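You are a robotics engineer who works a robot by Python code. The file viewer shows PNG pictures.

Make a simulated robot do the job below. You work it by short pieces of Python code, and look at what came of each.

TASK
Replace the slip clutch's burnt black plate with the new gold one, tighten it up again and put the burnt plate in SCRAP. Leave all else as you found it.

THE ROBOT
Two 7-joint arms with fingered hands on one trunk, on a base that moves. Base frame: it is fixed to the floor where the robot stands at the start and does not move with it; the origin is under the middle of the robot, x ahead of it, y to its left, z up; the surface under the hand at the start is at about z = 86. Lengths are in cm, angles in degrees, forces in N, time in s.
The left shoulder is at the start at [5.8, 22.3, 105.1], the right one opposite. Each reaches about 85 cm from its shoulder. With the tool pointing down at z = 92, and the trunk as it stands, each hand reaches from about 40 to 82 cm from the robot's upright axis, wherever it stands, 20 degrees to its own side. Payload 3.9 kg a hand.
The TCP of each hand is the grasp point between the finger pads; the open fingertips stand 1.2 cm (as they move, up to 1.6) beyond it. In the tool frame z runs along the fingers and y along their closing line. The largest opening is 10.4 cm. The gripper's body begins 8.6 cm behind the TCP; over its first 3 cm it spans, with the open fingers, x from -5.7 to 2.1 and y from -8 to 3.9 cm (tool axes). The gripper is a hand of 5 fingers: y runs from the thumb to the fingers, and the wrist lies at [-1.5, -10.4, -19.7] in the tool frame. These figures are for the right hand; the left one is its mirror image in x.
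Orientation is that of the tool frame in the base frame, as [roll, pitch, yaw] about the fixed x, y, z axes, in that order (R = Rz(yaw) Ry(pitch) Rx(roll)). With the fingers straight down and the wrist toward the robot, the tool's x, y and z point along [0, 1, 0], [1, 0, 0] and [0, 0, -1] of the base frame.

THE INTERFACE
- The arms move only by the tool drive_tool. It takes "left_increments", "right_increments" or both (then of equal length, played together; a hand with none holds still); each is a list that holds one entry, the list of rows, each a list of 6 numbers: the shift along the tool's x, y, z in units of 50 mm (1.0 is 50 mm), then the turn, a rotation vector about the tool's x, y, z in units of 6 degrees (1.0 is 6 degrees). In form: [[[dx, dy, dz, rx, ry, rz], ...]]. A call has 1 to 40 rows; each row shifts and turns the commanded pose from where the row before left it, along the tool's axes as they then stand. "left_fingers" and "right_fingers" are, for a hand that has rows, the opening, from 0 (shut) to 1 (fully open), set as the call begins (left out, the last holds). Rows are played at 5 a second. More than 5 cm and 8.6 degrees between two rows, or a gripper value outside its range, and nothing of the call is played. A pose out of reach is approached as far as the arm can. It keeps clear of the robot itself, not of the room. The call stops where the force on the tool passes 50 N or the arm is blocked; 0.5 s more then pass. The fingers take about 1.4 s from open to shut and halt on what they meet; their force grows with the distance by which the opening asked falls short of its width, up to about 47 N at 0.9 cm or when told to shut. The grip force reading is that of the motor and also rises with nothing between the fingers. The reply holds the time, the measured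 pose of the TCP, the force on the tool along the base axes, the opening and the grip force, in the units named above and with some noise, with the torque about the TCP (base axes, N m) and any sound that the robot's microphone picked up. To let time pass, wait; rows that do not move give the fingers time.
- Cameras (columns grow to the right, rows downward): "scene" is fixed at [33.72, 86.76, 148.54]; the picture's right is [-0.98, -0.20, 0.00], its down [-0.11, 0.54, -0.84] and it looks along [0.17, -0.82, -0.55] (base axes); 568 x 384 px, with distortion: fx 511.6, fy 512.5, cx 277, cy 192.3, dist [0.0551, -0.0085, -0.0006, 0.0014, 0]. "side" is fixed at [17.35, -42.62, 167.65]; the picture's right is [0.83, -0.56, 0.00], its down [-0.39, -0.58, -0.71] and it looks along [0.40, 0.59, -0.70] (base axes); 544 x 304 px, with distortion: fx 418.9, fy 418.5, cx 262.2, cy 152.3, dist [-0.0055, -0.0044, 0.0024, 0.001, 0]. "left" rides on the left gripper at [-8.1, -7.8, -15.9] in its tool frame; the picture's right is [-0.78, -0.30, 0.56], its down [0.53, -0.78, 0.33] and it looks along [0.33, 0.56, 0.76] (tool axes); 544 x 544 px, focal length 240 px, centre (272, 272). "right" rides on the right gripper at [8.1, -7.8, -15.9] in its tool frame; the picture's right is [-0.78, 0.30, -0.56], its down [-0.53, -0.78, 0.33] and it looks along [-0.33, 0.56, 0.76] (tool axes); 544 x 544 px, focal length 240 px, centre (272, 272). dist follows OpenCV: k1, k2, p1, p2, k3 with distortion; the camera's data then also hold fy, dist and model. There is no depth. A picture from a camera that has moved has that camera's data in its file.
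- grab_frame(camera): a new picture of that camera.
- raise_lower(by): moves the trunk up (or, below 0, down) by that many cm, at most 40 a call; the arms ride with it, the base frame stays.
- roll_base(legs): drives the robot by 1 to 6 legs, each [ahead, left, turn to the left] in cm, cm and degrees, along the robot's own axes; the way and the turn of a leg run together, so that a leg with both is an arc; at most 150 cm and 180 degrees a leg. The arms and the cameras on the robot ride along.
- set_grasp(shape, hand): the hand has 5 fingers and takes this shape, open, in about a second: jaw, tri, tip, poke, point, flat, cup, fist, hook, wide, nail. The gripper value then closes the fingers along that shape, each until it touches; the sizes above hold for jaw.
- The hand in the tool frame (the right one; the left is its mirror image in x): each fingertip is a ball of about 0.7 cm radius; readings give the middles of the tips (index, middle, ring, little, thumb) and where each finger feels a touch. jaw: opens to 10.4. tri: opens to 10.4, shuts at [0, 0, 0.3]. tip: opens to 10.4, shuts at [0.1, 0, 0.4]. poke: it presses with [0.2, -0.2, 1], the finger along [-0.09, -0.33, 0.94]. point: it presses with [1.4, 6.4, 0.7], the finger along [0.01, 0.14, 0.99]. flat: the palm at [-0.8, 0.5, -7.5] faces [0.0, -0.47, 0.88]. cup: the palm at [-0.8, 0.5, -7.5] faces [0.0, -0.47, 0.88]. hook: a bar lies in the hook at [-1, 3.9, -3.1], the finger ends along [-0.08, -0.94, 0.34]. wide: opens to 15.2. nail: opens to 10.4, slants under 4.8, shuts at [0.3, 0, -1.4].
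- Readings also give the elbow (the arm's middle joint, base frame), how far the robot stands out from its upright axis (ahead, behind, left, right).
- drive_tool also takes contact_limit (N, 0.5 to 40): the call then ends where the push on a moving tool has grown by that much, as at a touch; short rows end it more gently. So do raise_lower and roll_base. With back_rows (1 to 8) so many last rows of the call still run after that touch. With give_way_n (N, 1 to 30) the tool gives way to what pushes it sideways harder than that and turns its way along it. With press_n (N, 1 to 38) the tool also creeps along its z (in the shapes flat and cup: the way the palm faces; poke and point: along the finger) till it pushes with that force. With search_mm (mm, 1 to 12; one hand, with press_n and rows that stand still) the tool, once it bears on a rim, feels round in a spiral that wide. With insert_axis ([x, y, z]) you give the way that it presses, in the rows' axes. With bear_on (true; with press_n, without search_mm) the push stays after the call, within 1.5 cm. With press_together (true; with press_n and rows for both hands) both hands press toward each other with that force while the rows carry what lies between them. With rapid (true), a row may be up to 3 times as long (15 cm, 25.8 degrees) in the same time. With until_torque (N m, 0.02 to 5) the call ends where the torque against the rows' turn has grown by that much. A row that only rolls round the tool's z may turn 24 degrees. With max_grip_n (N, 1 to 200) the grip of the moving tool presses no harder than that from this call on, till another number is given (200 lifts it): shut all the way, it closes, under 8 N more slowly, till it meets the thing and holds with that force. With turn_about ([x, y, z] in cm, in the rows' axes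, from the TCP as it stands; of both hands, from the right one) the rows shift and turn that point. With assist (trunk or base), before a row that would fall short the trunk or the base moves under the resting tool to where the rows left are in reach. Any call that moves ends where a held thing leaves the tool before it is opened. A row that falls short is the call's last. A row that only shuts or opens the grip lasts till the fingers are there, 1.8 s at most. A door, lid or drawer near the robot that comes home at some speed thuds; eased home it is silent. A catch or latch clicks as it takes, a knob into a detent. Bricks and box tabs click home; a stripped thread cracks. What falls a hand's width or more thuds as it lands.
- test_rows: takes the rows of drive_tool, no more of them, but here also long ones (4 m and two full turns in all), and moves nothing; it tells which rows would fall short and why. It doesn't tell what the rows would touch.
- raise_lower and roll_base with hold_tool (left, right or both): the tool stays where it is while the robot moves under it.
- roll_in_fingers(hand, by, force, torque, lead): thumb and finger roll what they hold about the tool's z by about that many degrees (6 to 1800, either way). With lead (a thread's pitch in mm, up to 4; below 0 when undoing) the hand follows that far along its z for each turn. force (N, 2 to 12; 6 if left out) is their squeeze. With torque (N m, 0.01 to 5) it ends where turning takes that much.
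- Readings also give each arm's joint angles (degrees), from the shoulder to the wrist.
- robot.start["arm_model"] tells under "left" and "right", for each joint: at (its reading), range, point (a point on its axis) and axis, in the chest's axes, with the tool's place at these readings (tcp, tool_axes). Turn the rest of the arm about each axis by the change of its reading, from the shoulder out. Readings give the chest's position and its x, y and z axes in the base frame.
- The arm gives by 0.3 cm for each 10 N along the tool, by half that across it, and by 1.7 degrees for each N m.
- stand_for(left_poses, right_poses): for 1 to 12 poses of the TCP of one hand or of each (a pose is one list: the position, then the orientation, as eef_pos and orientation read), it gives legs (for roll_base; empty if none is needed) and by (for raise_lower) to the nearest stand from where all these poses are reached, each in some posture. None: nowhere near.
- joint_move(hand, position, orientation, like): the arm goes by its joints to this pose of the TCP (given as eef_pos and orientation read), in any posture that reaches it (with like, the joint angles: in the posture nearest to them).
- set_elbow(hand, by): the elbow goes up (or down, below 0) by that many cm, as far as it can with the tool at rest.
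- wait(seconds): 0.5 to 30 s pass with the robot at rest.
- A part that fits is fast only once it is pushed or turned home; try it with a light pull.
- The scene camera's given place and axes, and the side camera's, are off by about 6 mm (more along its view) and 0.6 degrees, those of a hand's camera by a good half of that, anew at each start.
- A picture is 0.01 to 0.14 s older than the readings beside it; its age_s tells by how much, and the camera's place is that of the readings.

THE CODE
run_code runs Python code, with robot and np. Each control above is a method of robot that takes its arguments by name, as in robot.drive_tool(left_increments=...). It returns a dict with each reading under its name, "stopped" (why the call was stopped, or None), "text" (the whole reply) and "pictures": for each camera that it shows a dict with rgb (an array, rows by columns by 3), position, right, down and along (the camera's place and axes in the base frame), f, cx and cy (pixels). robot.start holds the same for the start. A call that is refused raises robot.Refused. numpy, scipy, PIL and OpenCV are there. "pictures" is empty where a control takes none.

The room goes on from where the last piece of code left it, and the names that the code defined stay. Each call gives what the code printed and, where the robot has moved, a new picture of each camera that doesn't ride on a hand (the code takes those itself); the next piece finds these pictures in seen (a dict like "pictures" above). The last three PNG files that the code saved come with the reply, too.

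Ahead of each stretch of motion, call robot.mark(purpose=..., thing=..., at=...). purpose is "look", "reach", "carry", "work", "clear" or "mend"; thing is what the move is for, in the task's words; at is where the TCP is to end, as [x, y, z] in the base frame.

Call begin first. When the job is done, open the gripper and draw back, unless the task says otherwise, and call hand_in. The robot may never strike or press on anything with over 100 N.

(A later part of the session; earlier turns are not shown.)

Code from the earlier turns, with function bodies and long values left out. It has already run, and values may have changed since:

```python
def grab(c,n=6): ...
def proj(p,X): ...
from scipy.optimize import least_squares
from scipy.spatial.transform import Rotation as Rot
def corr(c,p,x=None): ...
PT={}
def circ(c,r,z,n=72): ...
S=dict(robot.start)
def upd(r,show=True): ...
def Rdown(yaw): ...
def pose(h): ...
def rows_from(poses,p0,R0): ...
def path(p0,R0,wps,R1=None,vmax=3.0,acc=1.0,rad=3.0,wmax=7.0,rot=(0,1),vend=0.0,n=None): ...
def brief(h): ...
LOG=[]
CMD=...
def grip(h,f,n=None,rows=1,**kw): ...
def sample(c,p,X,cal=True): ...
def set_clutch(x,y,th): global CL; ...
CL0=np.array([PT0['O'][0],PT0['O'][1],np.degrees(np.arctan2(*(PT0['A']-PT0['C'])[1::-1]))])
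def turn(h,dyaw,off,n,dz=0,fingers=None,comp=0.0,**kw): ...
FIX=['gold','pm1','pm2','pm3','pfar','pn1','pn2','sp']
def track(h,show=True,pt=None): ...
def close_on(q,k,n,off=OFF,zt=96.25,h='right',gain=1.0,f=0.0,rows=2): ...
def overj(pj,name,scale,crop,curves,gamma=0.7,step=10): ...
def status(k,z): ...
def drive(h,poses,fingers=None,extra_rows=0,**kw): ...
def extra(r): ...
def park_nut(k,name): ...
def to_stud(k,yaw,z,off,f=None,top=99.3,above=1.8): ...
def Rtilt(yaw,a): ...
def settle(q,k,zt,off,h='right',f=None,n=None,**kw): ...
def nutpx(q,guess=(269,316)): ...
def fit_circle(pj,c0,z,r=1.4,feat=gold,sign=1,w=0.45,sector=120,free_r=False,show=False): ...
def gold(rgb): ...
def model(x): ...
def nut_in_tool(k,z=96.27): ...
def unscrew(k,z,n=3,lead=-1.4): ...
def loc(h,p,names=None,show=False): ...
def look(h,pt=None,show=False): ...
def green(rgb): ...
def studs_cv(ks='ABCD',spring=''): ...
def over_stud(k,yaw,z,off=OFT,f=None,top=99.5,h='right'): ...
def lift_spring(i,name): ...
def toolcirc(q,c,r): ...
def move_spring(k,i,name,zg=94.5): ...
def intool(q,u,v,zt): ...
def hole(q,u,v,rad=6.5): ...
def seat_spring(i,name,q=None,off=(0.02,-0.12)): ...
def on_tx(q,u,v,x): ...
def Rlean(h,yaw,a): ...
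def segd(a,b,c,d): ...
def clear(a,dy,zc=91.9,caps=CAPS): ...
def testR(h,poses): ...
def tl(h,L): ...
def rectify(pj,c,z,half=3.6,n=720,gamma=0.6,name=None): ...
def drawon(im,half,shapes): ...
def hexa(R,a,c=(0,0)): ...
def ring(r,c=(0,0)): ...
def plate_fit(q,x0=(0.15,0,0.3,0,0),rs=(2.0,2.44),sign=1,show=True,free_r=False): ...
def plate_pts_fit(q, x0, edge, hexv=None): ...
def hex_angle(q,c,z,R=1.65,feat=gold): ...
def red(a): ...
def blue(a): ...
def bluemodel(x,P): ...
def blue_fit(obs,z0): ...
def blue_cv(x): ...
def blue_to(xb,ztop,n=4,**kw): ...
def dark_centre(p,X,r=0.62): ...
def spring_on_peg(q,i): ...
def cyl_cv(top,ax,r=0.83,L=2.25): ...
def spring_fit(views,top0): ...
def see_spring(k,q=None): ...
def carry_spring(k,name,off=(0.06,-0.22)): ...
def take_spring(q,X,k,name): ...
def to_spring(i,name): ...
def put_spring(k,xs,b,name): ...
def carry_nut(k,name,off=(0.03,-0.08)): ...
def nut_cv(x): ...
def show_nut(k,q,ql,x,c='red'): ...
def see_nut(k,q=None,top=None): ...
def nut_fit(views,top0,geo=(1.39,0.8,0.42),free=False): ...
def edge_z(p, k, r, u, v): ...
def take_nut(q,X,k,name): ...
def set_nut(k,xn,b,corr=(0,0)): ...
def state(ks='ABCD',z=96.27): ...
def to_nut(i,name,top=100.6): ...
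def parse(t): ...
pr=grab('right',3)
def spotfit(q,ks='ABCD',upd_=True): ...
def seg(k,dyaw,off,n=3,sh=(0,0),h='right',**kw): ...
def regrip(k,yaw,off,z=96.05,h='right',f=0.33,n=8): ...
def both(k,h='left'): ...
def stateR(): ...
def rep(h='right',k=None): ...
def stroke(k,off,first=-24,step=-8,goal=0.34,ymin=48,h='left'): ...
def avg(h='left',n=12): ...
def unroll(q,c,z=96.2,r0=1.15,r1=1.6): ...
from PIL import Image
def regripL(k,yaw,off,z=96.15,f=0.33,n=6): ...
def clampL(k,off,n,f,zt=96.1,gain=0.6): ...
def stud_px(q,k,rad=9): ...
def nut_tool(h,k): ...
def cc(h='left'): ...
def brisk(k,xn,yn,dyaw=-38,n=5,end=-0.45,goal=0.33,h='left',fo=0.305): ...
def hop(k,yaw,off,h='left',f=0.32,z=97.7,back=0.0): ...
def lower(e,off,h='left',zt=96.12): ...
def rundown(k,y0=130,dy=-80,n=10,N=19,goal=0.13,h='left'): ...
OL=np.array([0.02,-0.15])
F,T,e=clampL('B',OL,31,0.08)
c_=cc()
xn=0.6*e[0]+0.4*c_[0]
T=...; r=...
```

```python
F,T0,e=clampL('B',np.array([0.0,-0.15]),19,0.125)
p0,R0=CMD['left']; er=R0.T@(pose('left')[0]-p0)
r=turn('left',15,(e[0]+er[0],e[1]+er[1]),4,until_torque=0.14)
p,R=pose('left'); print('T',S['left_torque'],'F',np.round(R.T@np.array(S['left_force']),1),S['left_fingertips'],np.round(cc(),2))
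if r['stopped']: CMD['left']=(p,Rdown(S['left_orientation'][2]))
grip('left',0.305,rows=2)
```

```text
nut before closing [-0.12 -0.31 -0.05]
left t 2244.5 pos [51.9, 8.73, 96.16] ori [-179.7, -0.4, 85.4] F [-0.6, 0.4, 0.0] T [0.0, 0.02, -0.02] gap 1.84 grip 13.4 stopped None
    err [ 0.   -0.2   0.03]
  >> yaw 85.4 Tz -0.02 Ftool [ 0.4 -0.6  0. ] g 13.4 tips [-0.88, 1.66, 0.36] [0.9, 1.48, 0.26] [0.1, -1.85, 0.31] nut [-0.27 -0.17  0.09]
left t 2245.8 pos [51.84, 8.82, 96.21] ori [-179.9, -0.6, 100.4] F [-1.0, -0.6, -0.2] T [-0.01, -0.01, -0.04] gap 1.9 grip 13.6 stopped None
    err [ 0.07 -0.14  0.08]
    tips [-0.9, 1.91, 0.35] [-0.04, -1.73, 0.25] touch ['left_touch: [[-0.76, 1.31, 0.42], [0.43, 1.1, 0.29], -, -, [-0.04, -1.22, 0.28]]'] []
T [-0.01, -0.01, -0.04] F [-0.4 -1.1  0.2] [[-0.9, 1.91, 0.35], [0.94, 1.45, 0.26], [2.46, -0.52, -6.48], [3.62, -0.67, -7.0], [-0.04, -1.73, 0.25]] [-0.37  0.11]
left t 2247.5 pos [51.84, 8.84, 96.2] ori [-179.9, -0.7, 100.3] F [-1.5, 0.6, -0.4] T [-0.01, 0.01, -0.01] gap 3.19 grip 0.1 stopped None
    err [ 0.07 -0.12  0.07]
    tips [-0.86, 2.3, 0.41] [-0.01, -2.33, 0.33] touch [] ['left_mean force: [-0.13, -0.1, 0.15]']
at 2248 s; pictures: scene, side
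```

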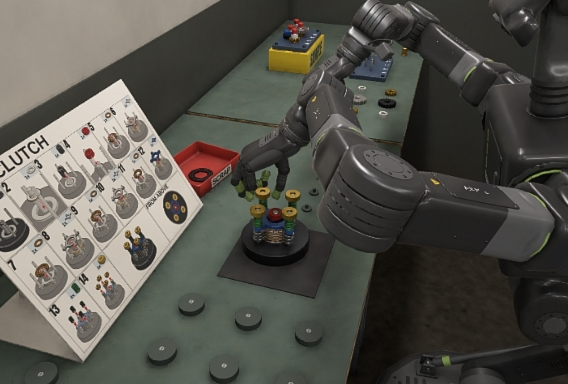

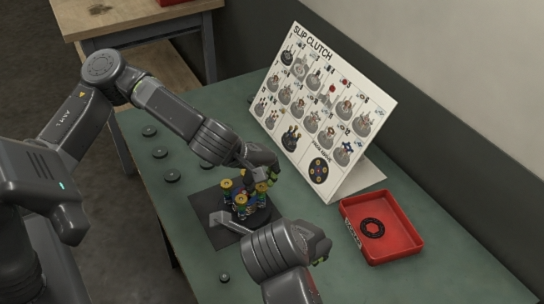

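```python
F,T0,e=clampL('B',np.array([0.08,-0.15]),21,0.09,gain=0.9)
p0,R0=CMD['left']; er=R0.T@(pose('left')[0]-p0); print(np.round(er,2),np.round(cc(),2))
r=turn('left',27,(e[0]+er[0],e[1]+er[1]),7,until_torque=0.15)
p,R=pose('left'); print('T',S['left_torque'],'F',np.round(R.T@np.array(S['left_force']),1),S['left_fingertips'],np.round(cc(),2))
if r['stopped']: CMD['left']=(p,Rdown(S['left_orientation'][2]))
if r['stopped'] or abs(S['left_torque'][2])>0.1: grip('left',0.305,rows=2)
```

```text
nut before closing [-0.3  -0.15  0.13]
left t 2248.9 pos [51.81, 8.62, 96.12] ori [-179.9, -0.7, 100.3] F [-1.9, 2.3, -0.4] T [0.03, -0.01, 0.01] gap 2.14 grip 20.5 stopped None
    err [-0.03 -0.01  0.08]
  >> yaw 100.3 Tz 0.01 Ftool [ 2.6 -1.5  0.4] g 20.5 tips [-0.87, 1.8, 0.39] [1.04, 1.73, 0.25] [0.2, -1.72, 0.16] nut [-0.04 -0.07  0.04]
[-0.   -0.03 -0.08] [0.03 0.15]
left t 2250.8 pos [51.77, 8.59, 96.11] ori [179.6, -0.7, 127.4] F [-3.6, 1.7, 1.2] T [0.01, -0.04, 0.0] gap 2.13 grip 20.3 stopped None
    err [-0.03 -0.07  0.07]
    tips [-0.89, 1.71, 0.34] [0.14, -1.75, 0.23] touch ['left_touch: [[-0.86, 1.35, 0.41], [0.63, 1.34, 0.27], -, -, [-0.06, -1.23, 0.17]]'] []
T [0.01, -0.04, 0.0] F [ 3.6 -1.8 -1.2] [[-0.89, 1.71, 0.34], [1.01, 1.55, 0.32], [2.5, -0.38, -6.64], [3.67, -0.65, -7.14], [0.14, -1.75, 0.23]] [-0.07  0.07]
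at 2251 s; pictures: scene, side
```

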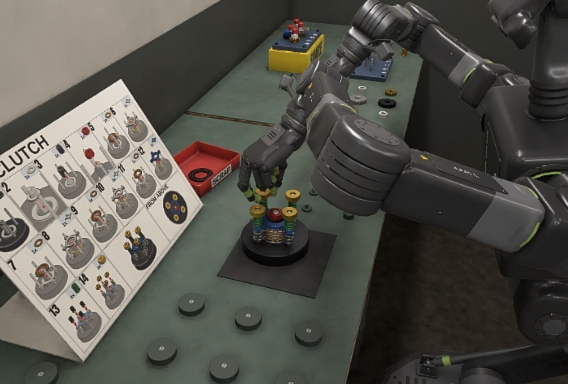

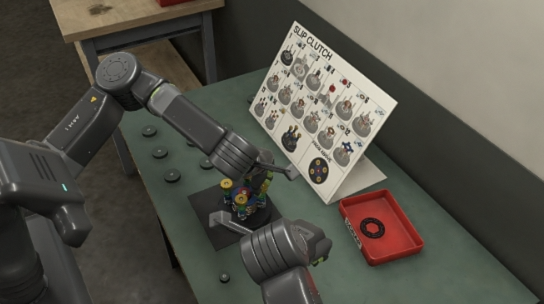

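```python
robot.mark(purpose="work", thing="third thumb nut to tighten", at=[51.8,8.65,96.1])
def spin(xn,yn,dy,n,end=-0.2,goal=0.12,h='left'):
    p0,R0=CMD[h]; er=R0.T@(pose(h)[0]-p0); o0=np.array([xn+er[0],yn+er[1],0.]); c=p0+R0@o0; ps=[]
    for f in np.arange(1,n+1)/n:
        R=Rot.from_euler('z',dy*f,degrees=True).as_matrix()@R0
        o=o0+np.array([(end-o0[0])*min(1,2*f),0,0]); ps.append((c-R@o,R))
    r=drive(h,ps,until_torque=goal)
    p,R=pose(h); tp=S[h+'_fingertips']; T=S[h+'_torque'][2]
    print('  >> T',T,'Ftool',np.round(R.T@np.array(S[h+'_force']),1),'tips',tp[0],tp[1],tp[4],'cc',np.round(cc(h),2))
    if r['stopped']: CMD[h]=(p,Rdown(S[h+'_orientation'][2]))
    return r,T
e,q,c=nut_tool('left','B'); print(np.round(e,2))
r,T=spin(e[0],e[1],-75,10,end=-0.3,goal=0.13)
grip('left',0.305,rows=2)
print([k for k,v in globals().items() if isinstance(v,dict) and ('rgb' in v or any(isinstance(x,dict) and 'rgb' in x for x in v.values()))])
import os; print(sorted(os.listdir('.'))[:80])
```

```text
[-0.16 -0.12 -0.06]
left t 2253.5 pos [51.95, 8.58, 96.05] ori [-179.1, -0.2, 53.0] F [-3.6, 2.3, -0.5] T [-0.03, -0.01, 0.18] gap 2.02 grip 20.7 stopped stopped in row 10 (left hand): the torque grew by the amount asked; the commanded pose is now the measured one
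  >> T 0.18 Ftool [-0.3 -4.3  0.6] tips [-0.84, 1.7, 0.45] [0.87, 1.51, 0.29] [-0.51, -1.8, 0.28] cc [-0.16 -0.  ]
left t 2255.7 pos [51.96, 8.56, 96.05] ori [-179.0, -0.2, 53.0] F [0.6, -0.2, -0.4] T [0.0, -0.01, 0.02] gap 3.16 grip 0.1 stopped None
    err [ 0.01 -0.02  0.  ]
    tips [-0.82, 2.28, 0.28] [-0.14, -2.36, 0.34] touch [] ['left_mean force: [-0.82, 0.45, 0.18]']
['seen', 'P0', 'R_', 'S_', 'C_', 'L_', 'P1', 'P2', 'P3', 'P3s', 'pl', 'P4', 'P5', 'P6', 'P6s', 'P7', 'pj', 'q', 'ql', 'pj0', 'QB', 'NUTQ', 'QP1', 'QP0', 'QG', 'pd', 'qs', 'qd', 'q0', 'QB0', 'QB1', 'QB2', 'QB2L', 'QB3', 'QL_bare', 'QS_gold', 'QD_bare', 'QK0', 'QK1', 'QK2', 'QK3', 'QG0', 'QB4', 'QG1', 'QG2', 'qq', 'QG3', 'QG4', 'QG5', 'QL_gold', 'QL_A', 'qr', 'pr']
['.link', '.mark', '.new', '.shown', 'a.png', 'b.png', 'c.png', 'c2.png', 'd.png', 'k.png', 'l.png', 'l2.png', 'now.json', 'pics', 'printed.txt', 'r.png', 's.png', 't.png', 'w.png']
at 2256 s; pictures: scene, side
```

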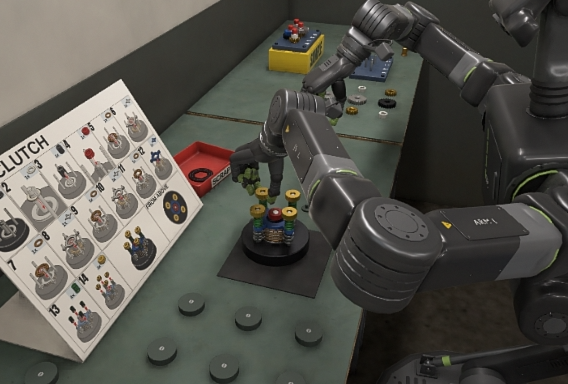

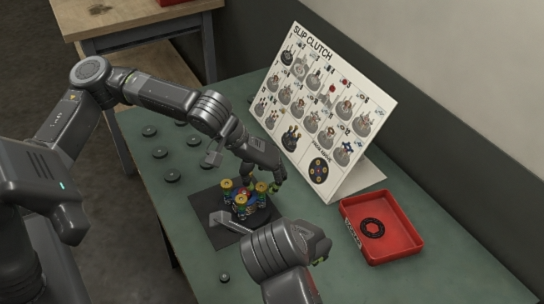

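```python
for n in ['P0','P1','P2','P3','P3s','P4','P5','P6','P6s','P7','pj0','q0']:
    v=globals()[n]
    if 'rgb' in v: print(n,v['rgb'].shape,np.round(v['position'],1))
    else: print(n,{k:np.round(x['position'],1).tolist() for k,x in v.items() if isinstance(x,dict)})
ims=[]
for n in ['P1','P2','P3','P4','P5','P6']:
    v=globals()[n]
    if 'rgb' not in v: v=v.get('right') or list(v.values())[0]
    u,w=proj(v,np.array([CL0[0],CL0[1],93.5]))[0]; d=np.linalg.norm(v['position']-[CL0[0],CL0[1],93.5]); s=max(30,int(8*240/d))
    ims.append(Image.fromarray(np.clip(v['rgb'],0,255).astype(np.uint8)).crop((int(u-s),int(w-s),int(u+s),int(w+s))).resize((500,500),Image.BICUBIC))
W=Image.new('RGB',(1500,1000))
for i,im in enumerate(ims): W.paste(im,(500*(i%3),500*(i//3)))
W.save('k.png')
```

```text
P0 {'scene': [33.7, 86.8, 148.5], 'side': [17.4, -42.6, 167.6], 'left': [34.3, 28.7, 126.0], 'right': [44.4, 6.6, 125.1]}
P1 (544, 544, 3) [ 35.3  16.7 116.1]
P2 (544, 544, 3) [ 35.2  16.9 111.6]
P3 (544, 544, 3) [ 34.3  16.2 112. ]
P3s (384, 568, 3) [ 33.7  86.8 148.5]
P4 (544, 544, 3) [ 35.4  16.7 111.9]
P5 (544, 544, 3) [ 34.1  14.4 112. ]
P6 (544, 544, 3) [ 33.9   7.5 112. ]
P6s (384, 568, 3) [ 33.7  86.8 148.5]
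P7 (544, 544, 3) [ 40.7  20.9 111.9]
pj0 (544, 544, 3) [ 34.3  28.7 126.1]
q0 (544, 544, 3) [ 38.9  16.7 114.6]
at 2256 s; pictures: k.png
```

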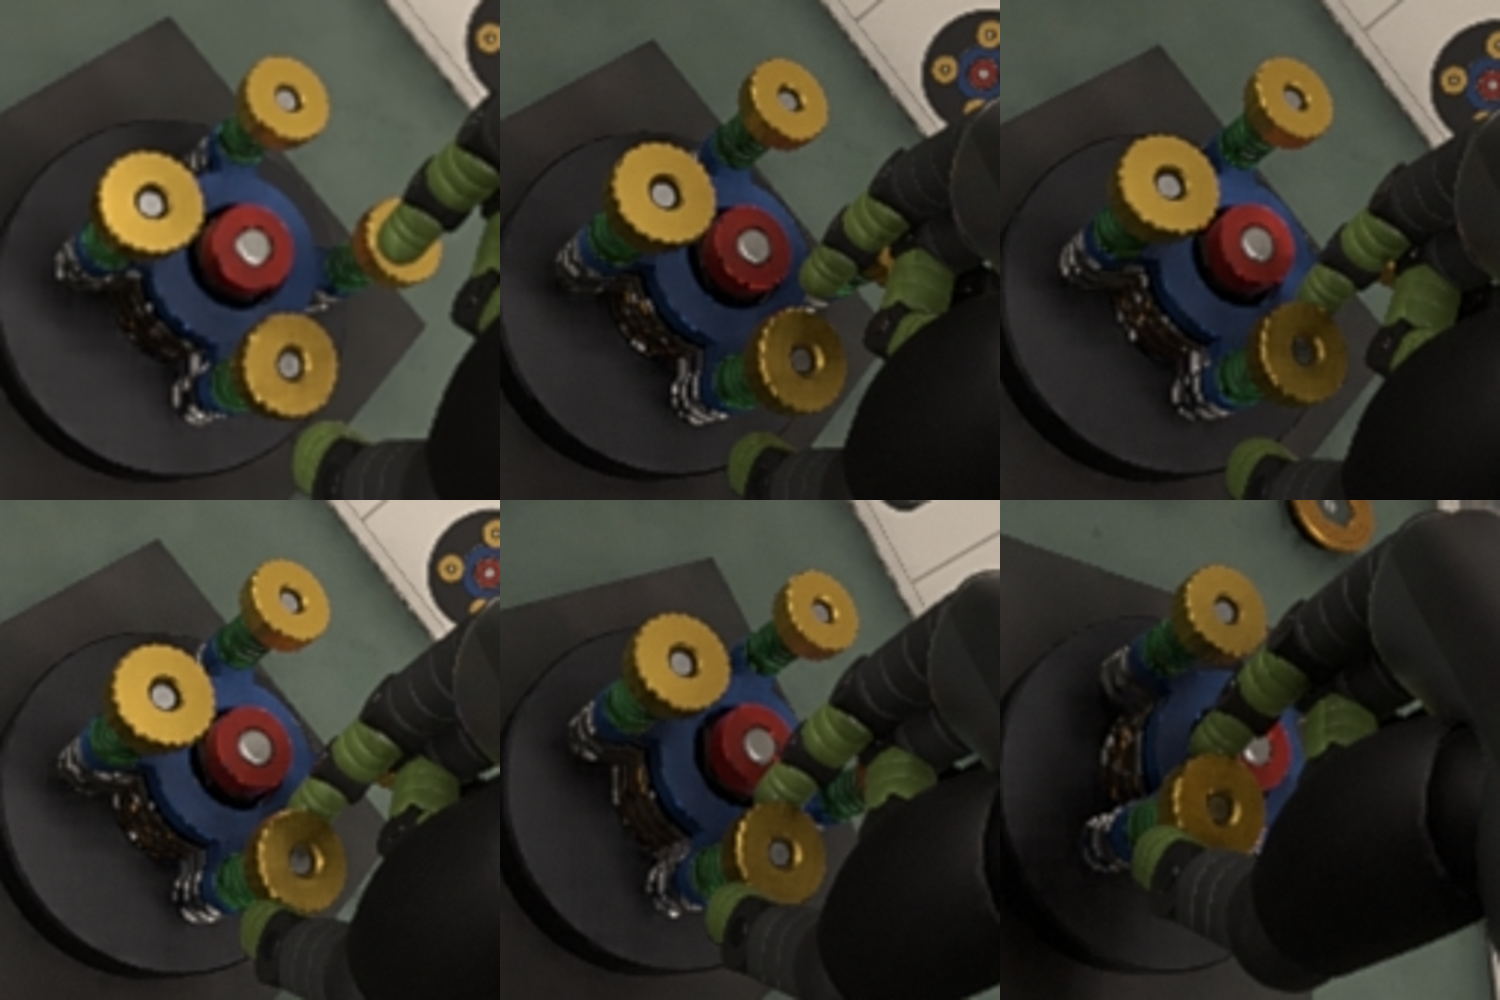

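```python
def studs_at(cl):
    return {k:np.array([cl[0]+4*np.cos(np.radians(cl[2]+a)),cl[1]+4*np.sin(np.radians(cl[2]+a)),96.1]) for k,a in zip('ADCB',(0,90,180,270))}
def prof(q,c0):
    c=fit_circle(q,c0,96.2,sector=85); c=fit_circle(q,c,96.2,sector=85)
    v=c[:2]-q['position'][:2]; k=np.linalg.norm(v)/(q['position'][2]-96.2); v/=np.linalg.norm(v); w=np.array([-v[1],v[0]])
    s=np.linspace(-1.7,1.7,171); t=np.linspace(-1.7,1.7,171)
    X=np.stack([c[0]+np.add.outer(t*w[0],s*v[0]),c[1]+np.add.outer(t*w[1],s*v[1]),np.full((171,171),96.2)],-1)
    I=sample(None,q,X,False)
    b=I[80:91].mean(0); bl=b[:,2]/(b[:,0]+20); m=np.abs(s)<0.75
    B=b[:,2]; top=B[m].max(); i0=np.argmax(np.where(m,B,0)); far=B[i0:i0+35].min(); near=B[i0-35:i0].min()
    j=i0
    while B[j]>(top+far)/2: j+=1
    i=i0
    while B[i]>(top+near)/2: i-=1
    return I,k,s[i],s[j]
qrn=corr('right',pr); qrn['rgb']=pr['rgb']
items=[]
for n in ['P1','P2','P4']:
    v=globals()[n]; qq=corr('right',v); qq['rgb']=v['rgb']
    for k in 'AD': items.append((n+k,qq,studs_at(CL0)[k]))
for k in 'ACD': items.append(('now'+k,qrn,PT[k]))
pl=grab('left',3); ql,_,_=loc('left',pl,FIX); ql['rgb']=pl['rgb']
for k in 'BC': items.append(('nowL'+k,ql,PT[k]))
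qr=stateR()
for k in 'CD': items.append(('nowR'+k,qr,PT[k]))
W=Image.new('RGB',(5*300,3*300)); from PIL import ImageDraw
for i,(n,qq,c0) in enumerate(items):
    try:
        I,k,a,b=prof(qq,c0); print(n,'tan',round(k,2),'stud near/far edge',round(a,2),round(b,2))
        im=Image.fromarray(np.clip(I,0,255).astype(np.uint8)).resize((300,300),Image.BICUBIC); ImageDraw.Draw(im).text((5,5),n+' %.2f'%k,fill='white'); W.paste(im,(300*(i%5),300*(i//5)))
    except Exception as ex: print(n,ex)
W.save('k.png')
```

```text
P1A tan 0.78 stud near/far edge -0.4 0.18
P1D tan 0.5 stud near/far edge -0.44 0.16
P2A tan 1.02 stud near/far edge -0.46 0.16
P2D tan 0.66 stud near/far edge -0.46 0.12
P4A tan 0.99 stud near/far edge -0.48 0.16
P4D tan 0.64 stud near/far edge -0.5 0.06
nowA tan 0.7 stud near/far edge -0.3 0.28
nowC tan 1.0 stud near/far edge -0.52 0.12
nowD tan 0.66 stud near/far edge -0.6 0.0
nowLB tan 0.7 stud near/far edge -0.32 0.26
nowLC tan 0.35 stud near/far edge -0.34 0.26
nowRC tan 1.08 stud near/far edge 0.54 0.92
nowRD tan 1.26 stud near/far edge -0.5 0.12
at 2256 s; pictures: r.png, k.png
```

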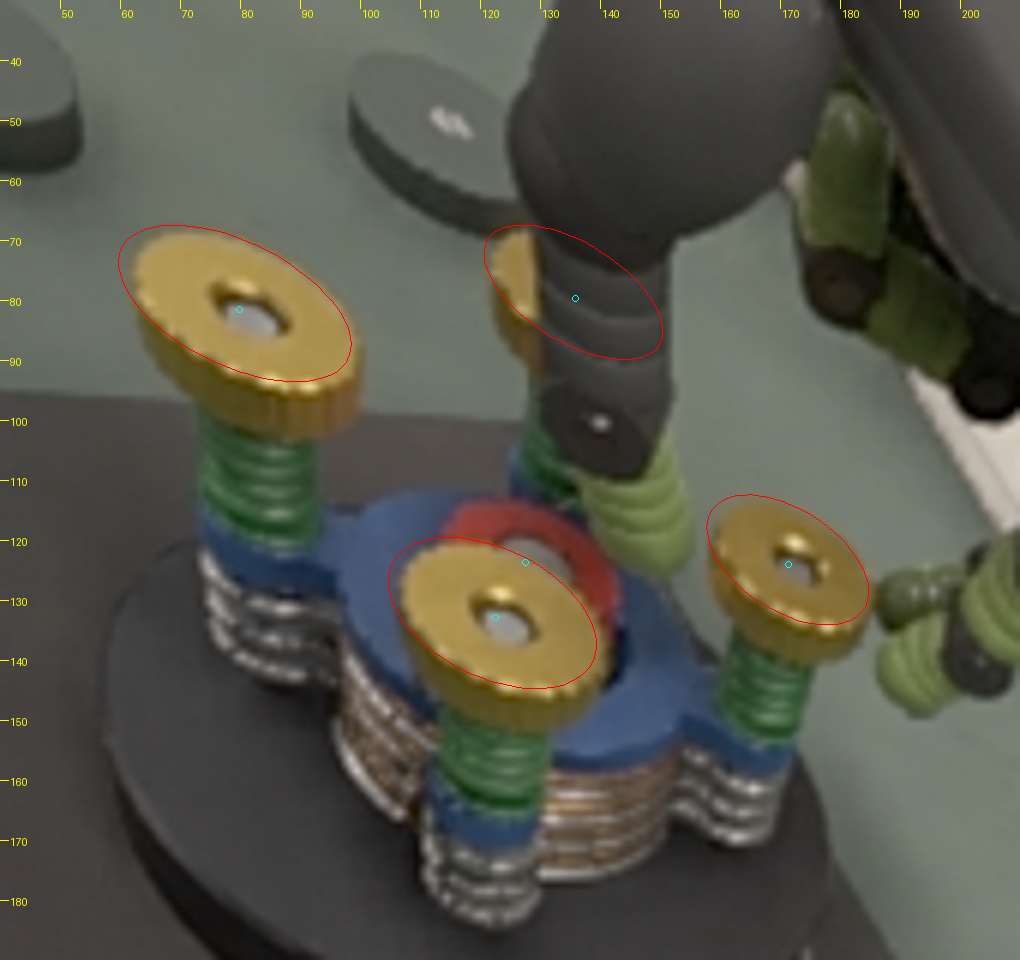

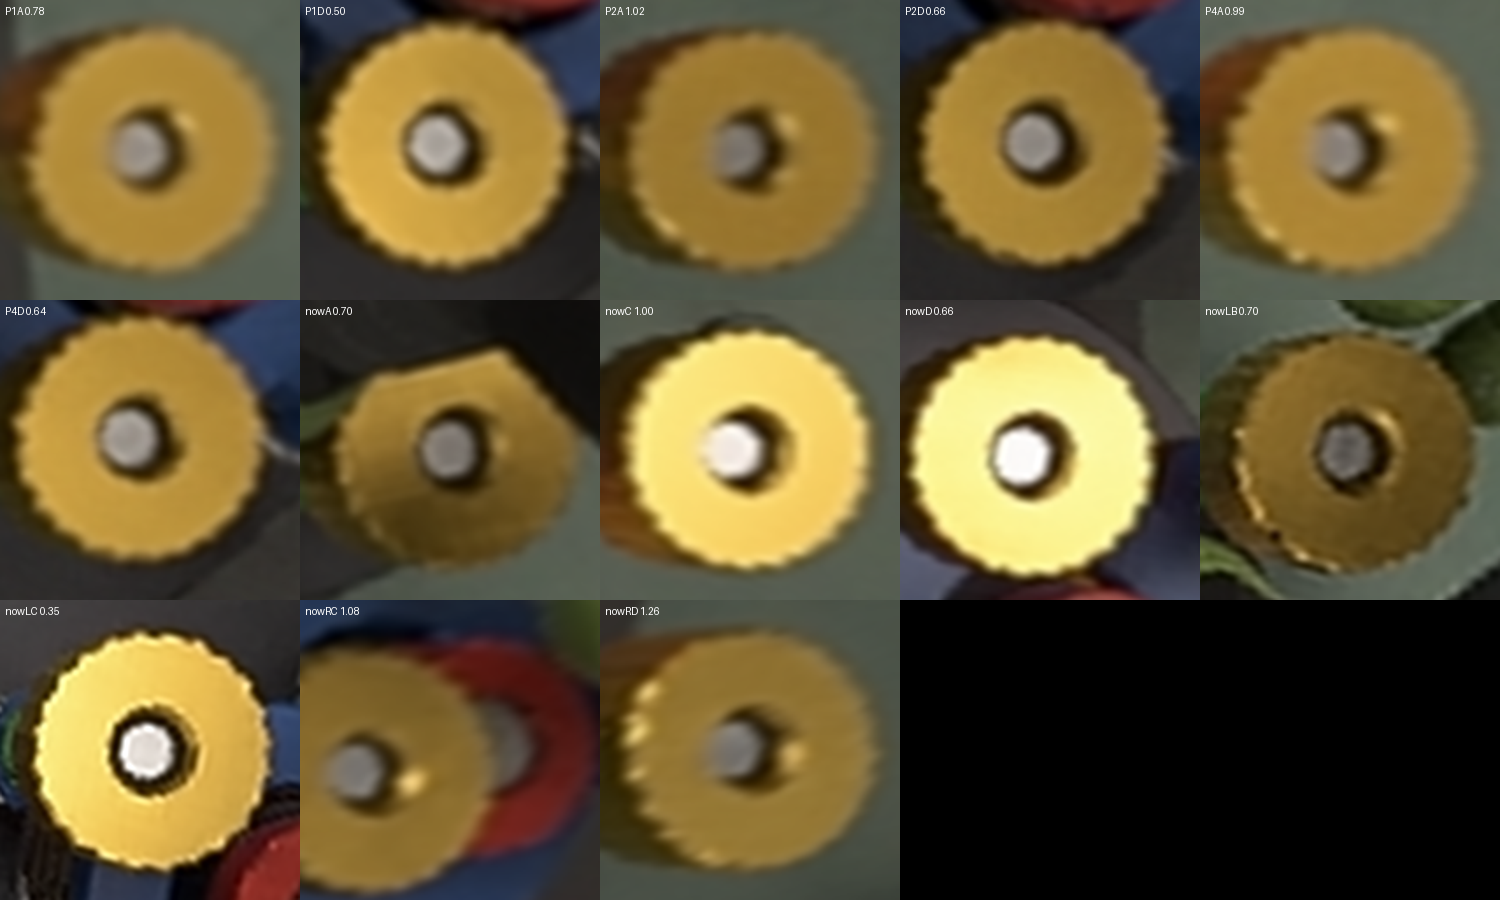

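```python
OL=np.array([-0.03,-0.15])
regripL('B',122,OL,f=0.305,n=10)
F,T,e=clampL('B',OL,34,0.07); c_=cc(); print('cc',np.round(c_,2),'cmd err in tool',np.round(CMD['left'][1].T@(pose('left')[0]-CMD['left'][0]),2))
xn=0.6*e[0]+0.4*c_[0]
if -0.2<xn<0.3 and np.hypot(*F[:2])<6:
    r,T=brisk('B',xn,-0.12,dyaw=-36,n=5,end=-0.85,goal=0.5)
qr=stateR()
```

```text
left t 2258.3 pos [52.13, 8.66, 96.21] ori [-179.9, -0.9, 122.0] F [0.3, 0.5, 0.5] T [0.01, 0.0, 0.01] gap 3.15 grip 0.0 stopped None
    err [ 0.23 -0.07  0.06]
    nut before closing [ 0.03 -0.37  0.13]
left t 2259.6 pos [51.78, 8.52, 95.98] ori [-179.8, -1.1, 121.9] F [-2.6, -0.6, 0.6] T [0.01, 0.04, 0.02] gap 2.04 grip 34.3 stopped None
    err [ 0.01 -0.16 -0.1 ]
  >> yaw 121.9 Tz 0.02 Ftool [ 0.9 -2.5 -0.6] g 34.3 tips [-0.86, 1.6, 0.31] [0.81, 1.69, 0.32] [-0.13, -1.68, 0.17] nut [ 0.04 -0.1  -0.11]
cc [0.06 0.08] cmd err in tool [-0.14 -0.08  0.1 ]
left t 2261.3 pos [51.86, 8.84, 95.97] ori [-179.4, -0.7, 85.6] F [-6.1, -10.1, -0.2] T [-0.01, -0.05, 0.18] gap 1.95 grip 34.5 stopped None
    err [-0.05 -0.49 -0.11]
  >> T 0.18 Ftool [-10.5  -5.3   0.1] tips [-0.86, 1.6, 0.31] [1.03, 1.28, 0.24] [-1.08, -1.54, 0.13] cc [-0.16 -0.03]
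left t 2263.4 pos [51.92, 8.95, 95.81] ori [-179.4, -0.7, 85.6] F [-0.3, -0.2, 0.1] T [0.02, 0.01, -0.02] gap 3.15 grip 0.0 stopped None
    err [ 0.01 -0.38 -0.27]
    tips [-0.86, 2.33, 0.36] [0.0, -2.42, 0.29] touch [] ['left_mean force: [-0.59, -2.13, 0.12]']
at 2263 s; pictures: scene, side, r.png
```

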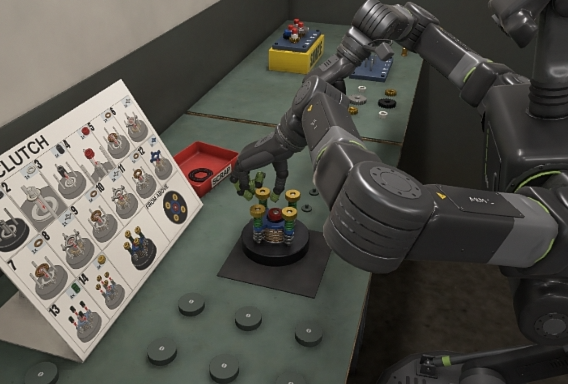

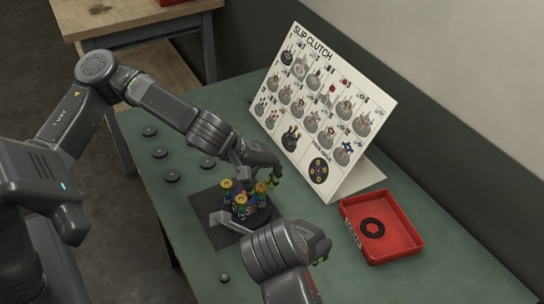

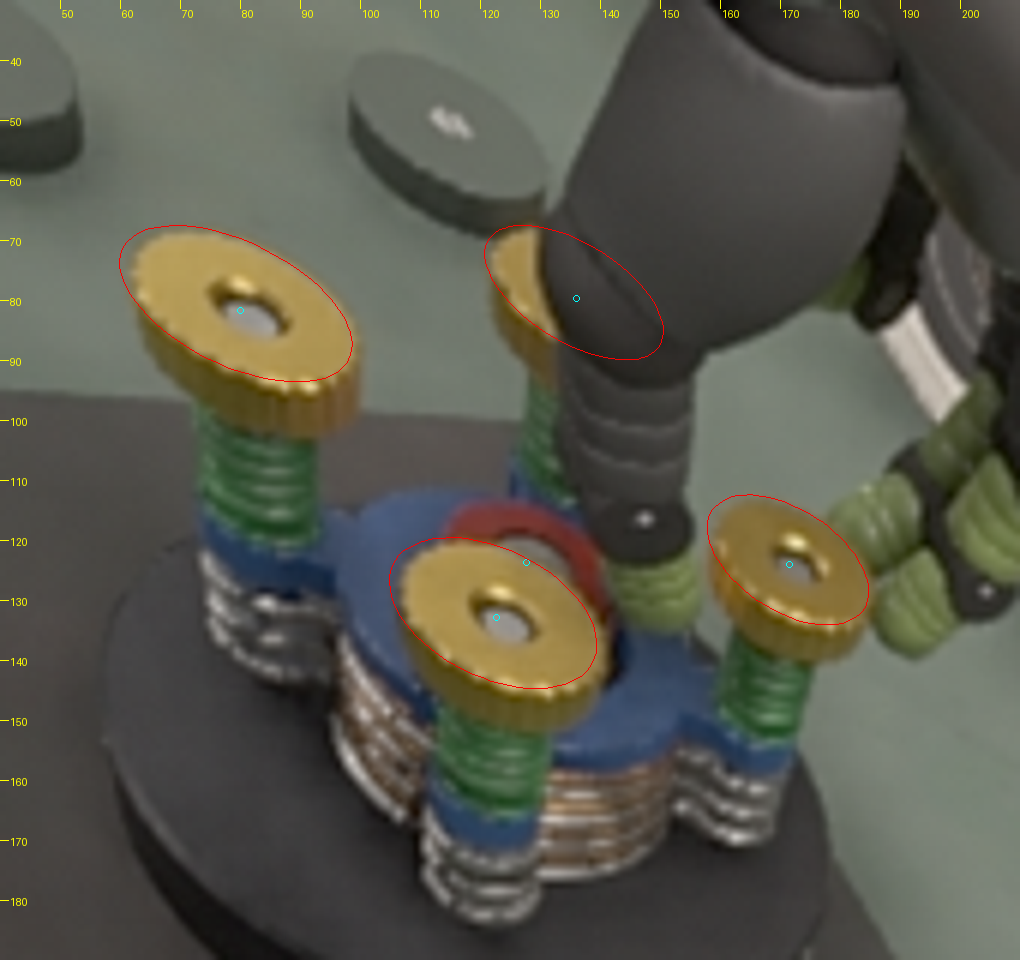

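```python
def brisk(k,xn,yn,dyaw=-38,n=5,end=-0.45,goal=0.33,h='left',fo=0.305,rapid=False):
    p0,R0=CMD[h]; er=R0.T@(pose(h)[0]-p0); o0=np.array([xn+er[0],yn+er[1],0.]); c=p0+R0@o0; ps=[]
    for f in np.arange(1,n+1)/n:
        R=Rot.from_euler('z',dyaw*f,degrees=True).as_matrix()@R0
        o=o0+np.array([(end-o0[0])*f,0,0]); ps.append((c-R@o,R))
    kw=dict(rapid=True) if rapid else {}
    r=drive(h,ps,until_torque=goal,**kw)
    p,R=pose(h); tp=S[h+'_fingertips']; T=S[h+'_torque'][2]
    print('  >> T',T,'Ftool',np.round(R.T@np.array(S[h+'_force']),1),'tips',tp[0],tp[1],tp[4],'cc',np.round(cc(h),2))
    if r['stopped']:
        yw=S[h+'_orientation'][2]; CMD[h]=(p,Rdown(yw))
    grip(h,fo,rows=2); return r,T
OL=np.array([-0.27,-0.15])
regripL('B',126,OL,f=0.305,n=6)
F,T,e=clampL('B',OL,33,0.072,zt=96.12); c_=cc(); print('cc',np.round(c_,2),'cmd err in tool',np.round(CMD['left'][1].T@(pose('left')[0]-CMD['left'][0]),2))
xn=0.6*e[0]+0.4*c_[0]
if -0.42<xn<0.1 and np.hypot(*F[:2])<7 and S['left_fingertips'][4][0]<0.35:
    r,T=brisk('B',xn,-0.12,dyaw=-45,n=3,end=-0.5,goal=0.4,rapid=True)
else: grip('left',0.305,rows=2)
qr=stateR()
```

```text
left t 2265.3 pos [51.93, 8.91, 96.05] ori [-180.0, -0.7, 125.9] F [-0.7, -0.4, 0.5] T [0.02, 0.0, 0.01] gap 3.14 grip 0.1 stopped None
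    err [ 0.17 -0.02 -0.1 ]
    nut before closing [-0.3  -0.45  0.04]
left t 2266.5 pos [51.74, 8.67, 96.11] ori [-179.9, -0.8, 125.8] F [-1.8, -4.2, 0.2] T [-0.04, -0.02, -0.02] gap 1.83 grip 32.7 stopped None
    err [ 0.12 -0.14 -0.08]
  >> yaw 125.8 Tz -0.02 Ftool [-2.4 -3.9 -0.2] g 32.7 tips [-0.73, 1.76, 0.34] [1.13, 1.39, 0.13] [-0.04, -1.66, 0.3] nut [-0.09 -0.12  0.  ]
cc [-0.09  0.11] cmd err in tool [-0.18  0.01  0.08]
left t 2267.9 pos [52.42, 9.22, 96.2] ori [-179.6, -0.8, 81.4] F [11.9, 2.4, -3.5] T [0.04, -0.04, 0.17] gap 0.76 grip 0.0 stopped None
    err [0.54 0.21 0.01]
  >> T 0.17 Ftool [ 4.1 11.4  3.5] tips [-1.09, 0.8, 0.22] [1.08, 0.05, -0.34] [-0.25, 1.48, -1.02] cc [-0.03  0.35]
left t 2269.8 pos [52.38, 9.28, 96.01] ori [-179.6, -0.8, 81.4] F [-0.5, 0.4, -0.2] T [0.0, -0.02, -0.01] gap 3.4 grip 0.0 stopped None
    err [ 0.5   0.27 -0.18]
    tips [-0.87, 2.29, 0.39] [0.02, -2.63, 0.29] touch ['left_touch: [-, -, -, -, [-0.56, -2.12, 0.19]]'] ['left_mean force: [0.72, 0.51, 0.51]']
at 2270 s; pictures: scene, side, r.png
```

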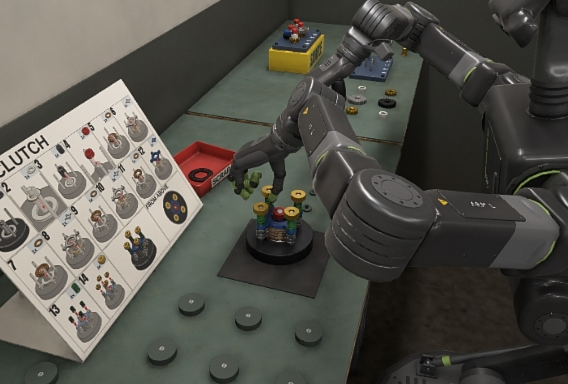

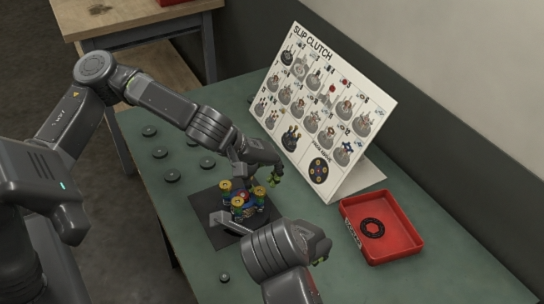

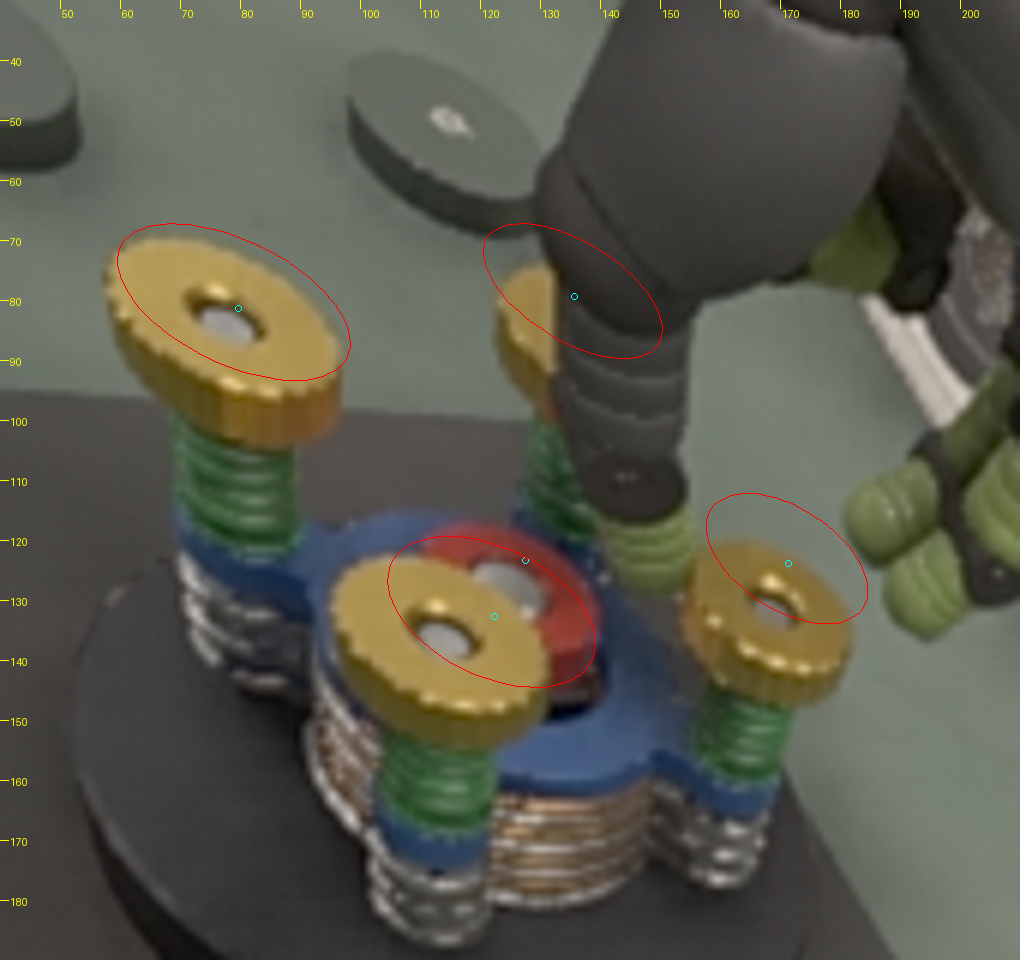

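```python
pl=grab('left',3); ql,_,_=loc('left',pl,FIX); ql['rgb']=pl['rgb']; print(list(ql['marks']))
u0,v0=proj(ql,PT['O'])[0]
overj(ql,'l.png',4,(int(u0-110),int(v0-110),int(u0+110),int(v0+110)),[(PT[k],'cyan') for k in 'ABCDO'])
def fitcl(q,ks,show=True):
    d={}
    for k in ks:
        c=fit_circle(q,PT[k],96.22,sector=85); d[k]=c[:2]
    def f(x):
        s=studs_at(x); return np.concatenate([s[k][:2]-d[k] for k in ks])
    s=least_squares(f,CL,loss='soft_l1',f_scale=0.05)
    if show: print('clutch',np.round(s.x,2),'res',np.round(s.fun,2))
    return s.x
set_clutch(48.4,10.9,43)
for i in range(2): set_clutch(*fitcl(ql,'BCD'))
qr=stateR()
```

```text
['gold', 'pm1', 'pm2', 'pm3']
clutch [48.1  10.7  42.44] res [ 0.05 -0.02 -0.02 -0.01 -0.01  0.02]
clutch [48.1  10.7  42.44] res [ 0.05 -0.02 -0.02 -0.01 -0.01  0.02]
at 2270 s; pictures: l.png, r.png
```

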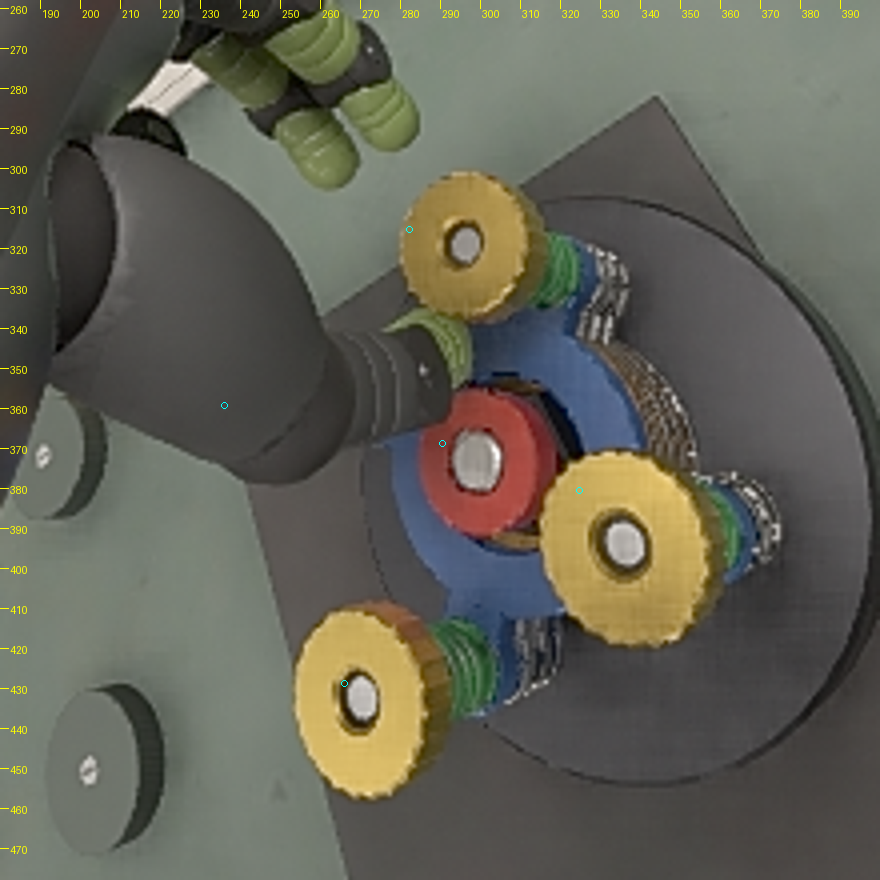

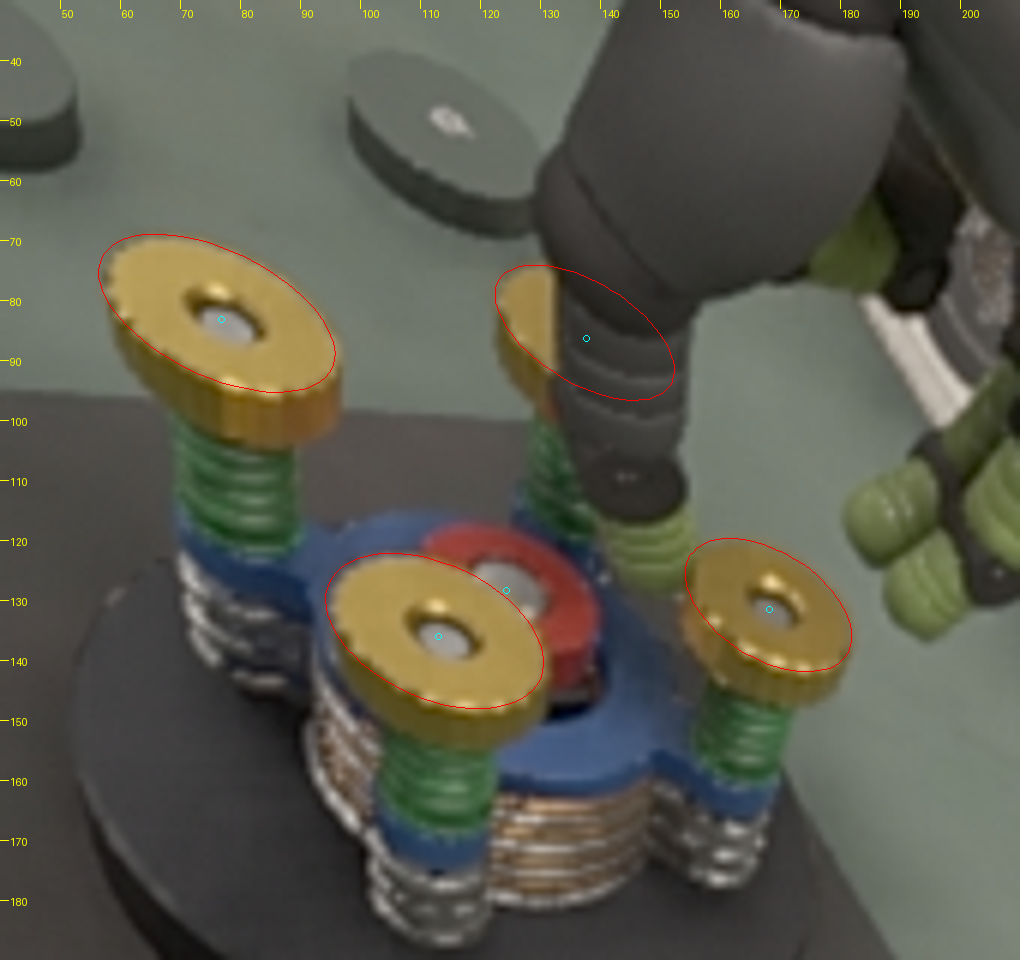

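```python
def Rside(h,beta,delta):
    b,d=np.radians([beta,delta]); z=np.array([np.cos(b)*np.cos(d),np.sin(b)*np.cos(d),-np.sin(d)])
    x=np.array([np.cos(b)*np.sin(d),np.sin(b)*np.sin(d),np.cos(d)])*(1 if h=='right' else -1)
    return np.stack([x,np.cross(z,x),z],1)
def side_tcp(h,k,beta,delta,back=0.0,zk=95.8,nut=(0,0,0.33)):
    R=Rside(h,beta,delta); c=np.array([PT[k][0],PT[k][1],zk]); return c-R@np.array(nut,float)-R[:,2]*back,R
print({k:np.round(PT[k],2) for k in 'ABCD'})
print(robot.start['arm_model']['left'])
for h,k,bs in (('left','A',(-100,-115)),('left','D',(-50,-65,-75)),('right','B',(115,130)),('right','C',(50,65,80))):
    for b in bs:
        for d in (20,30):
            p0,R0=pose(h)
            ps=[(p0+[0,0,4],R0),side_tcp(h,k,b,d,back=8),side_tcp(h,k,b,d),side_tcp(h,k,b-18,d)]
            t=testR(h,ps).split('\n'); print(h,k,b,d,[l[:170] for l in t if 'fingertips' not in l])
```

```text
{'A': array([51.05, 13.4 , 96.1 ]), 'B': array([50.79,  7.75, 96.1 ]), 'C': array([45.14,  8.  , 96.1 ]), 'D': array([45.4 , 13.65, 96.1 ])}
{'at': [93.88, 66.28, -28.22, 110.88, 81.7, -115.32, 33.79], 'range': [[-66.0, 170.0], [-23.0, 147.0], [-147.0, 147.0], [2.0, 144.0], [-164.0, 164.0], [-115.0, 115.0], [-172.0, 172.0]], 'point': [[3.8, 15.18, 0.06], [3.79, 22.13, 0.07], [7.73, 31.13, 0.36], [17.67, 51.74, 2.86], [20.65, 48.43, 11.68], [24.84, 38.04, 28.92], [28.84, 38.05, 25.15]], 'axis': [[0.0003, -1.0, -0.0016], [-0.0695, -0.0016, 0.9976], [-0.4011, -0.9156, -0.0294], [0.8377, -0.3536, -0.4162], [-0.2034, 0.5053, -0.8387], [-0.3806, -0.83, -0.4078], [-0.7285, -0.0025, 0.685]], 'slides': [False, False, False, False, False, False, False], 'tcp': [38.47, 36.6, 11.25], 'tool_axes': [[-0.0005, 1.0, 0.0031], [0.9855, 0.0, 0.1695], [0.1695, 0.0032, -0.9855]]}
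left A -100 20 ['every row is in reach']
left A -100 30 ['every row is in reach']
left A -115 20 ['every row is in reach']
left A -115 30 ['every row is in reach']
left D -50 20 ['left hand would fall short: row 2, 3, 4 (row 2: joint 4 at its end (1 is at the shoulder); short by 6.2 cm and 32.0 degrees; another posture of the arm reaches the last p']
left D -50 30 ['left hand would fall short: row 2, 3, 4 (row 2: joint 4 at its end (1 is at the shoulder); short by 5.0 cm and 25.0 degrees; another posture of the arm reaches the last p']
left D -65 20 ['left hand would fall short: row 2, 3 (row 2: joint 4 at its end (1 is at the shoulder); short by 2.0 cm and 10.0 degrees; another posture of the arm reaches the last pose']
left D -65 30 ['left hand would fall short: row 2, 3 (row 2: joint 4 at its end (1 is at the shoulder); short by 1.3 cm and 6.0 degrees; another posture of the arm reaches the last pose;']
left D -75 20 ['every row is in reach']
left D -75 30 ['every row is in reach']
right B 115 20 ['every row is in reach']
right B 115 30 ['every row is in reach']
right B 130 20 ['every row is in reach']
right B 130 30 ['every row is in reach']
right C 50 20 ['right hand would fall short: row 2, 3 (row 2: joint 4 at its end (1 is at the shoulder); short by 7.6 cm and 41.0 degrees; another posture of the arm reaches the last pos']
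right C 50 30 ['right hand would fall short: row 2 (row 2: joint 4 at its end (1 is at the shoulder); short by 4.3 cm and 23.0 degrees; another posture of the arm reaches the last pose; ']
right C 65 20 ['right hand would fall short: row 2, 3 (row 2: joint 4 at its end (1 is at the shoulder); short by 4.5 cm and 24.0 degrees; another posture of the arm reaches the last pos']
right C 65 30 ['right hand would fall short: row 2 (row 2: joint 4 at its end (1 is at the shoulder); short by 1.4 cm and 7.0 degrees; another posture of the arm reaches the last pose; w']
right C 80 20 ['right hand would fall short: row 4 (row 4: joint 5 at its end (1 is at the shoulder); short by 0.1 cm and 17.0 degrees; another posture of the arm reaches the last pose; ']
right C 80 30 ['every row is in reach']
at 2270 s; pictures: scene, side
```

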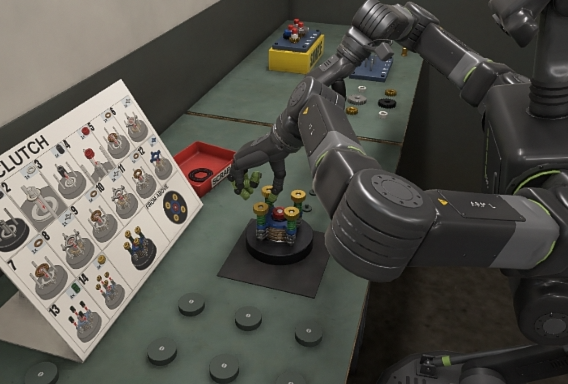

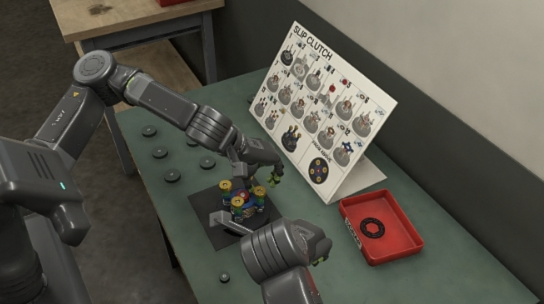

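```python
robot.mark(purpose="reach", thing="first thumb nut", at=[51.05,13.4,95.9])
p0,R0=CMD['left']=(pose('left')[0],Rdown(81.4))
t,R1=side_tcp('left','A',-106,22,back=5.5)
ps=path(p0,R0,[[p0[0],p0[1]+0.3,100.5],[53,15,102],t+[0,1.0,1.5],t],R1,vmax=2.0,acc=0.5,rad=2.5,rot=(0.15,0.95),n=20)
print(len(ps),robot.test_rows(left_increments=[rows_from(ps,p0,R0)])['text'][:200])
drive('left',ps,0.33,extra_rows=1,max_grip_n=20)
r=upd(robot.set_grasp(shape='tip',hand='left')); LOG.append(r['text']); brief('left'); print(S['left_elbow'],S['left_joint angles'],S['left_fingertips'])
pl=grab('left',2); ql,_,_=loc('left',pl,FIX); ql['rgb']=pl['rgb']; print(list(ql['marks']),np.round(ql['tp'],2))
overj(ql,'l.png',2,(0,0,544,544),[(PT[k],'cyan') for k in 'ABCDO']+[(circ(PT[k],1.39,96.22),'red') for k in 'ABCD'])
qr=stateR()
```

```text
20 every row is in reach
left fingertips at the last pose, as now bent (base frame): [[54.3, 16.9, 98.9], [54.5, 17.6, 97.2], [53.4, 24.3, 98.0], [53.6, 25.3, 97.3], [49.7, 18.8, 98.1]]
left t 2274.8 pos [52.37, 18.25, 98.26] ori [-178.3, 67.5, 75.1] F [-0.1, -0.3, -0.1] T [-0.02, -0.01, 0.01] gap 3.48 grip 0.1 stopped None
    err [-0.17 -0.34  0.28]
left t 2275.7 pos [52.36, 18.25, 98.26] ori [-178.3, 67.5, 75.1] F [0.0, 0.4, 0.0] T [-0.01, 0.01, 0.02] gap 9.96 grip 0.1 stopped None
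[19.95, 51.95, 102.26] [86.0, 66.8, -73.1, 96.2, 143.1, -45.0, 13.7] [[-0.04, 5.43, 0.33], [0.85, -0.16, -4.39], [2.44, -0.73, -5.51], [3.57, -0.8, -6.23], [-0.08, -5.84, 0.25]]
['sp'] [52.45 18.12 98.15]
at 2277 s; pictures: scene, side, l.png, r.png
```

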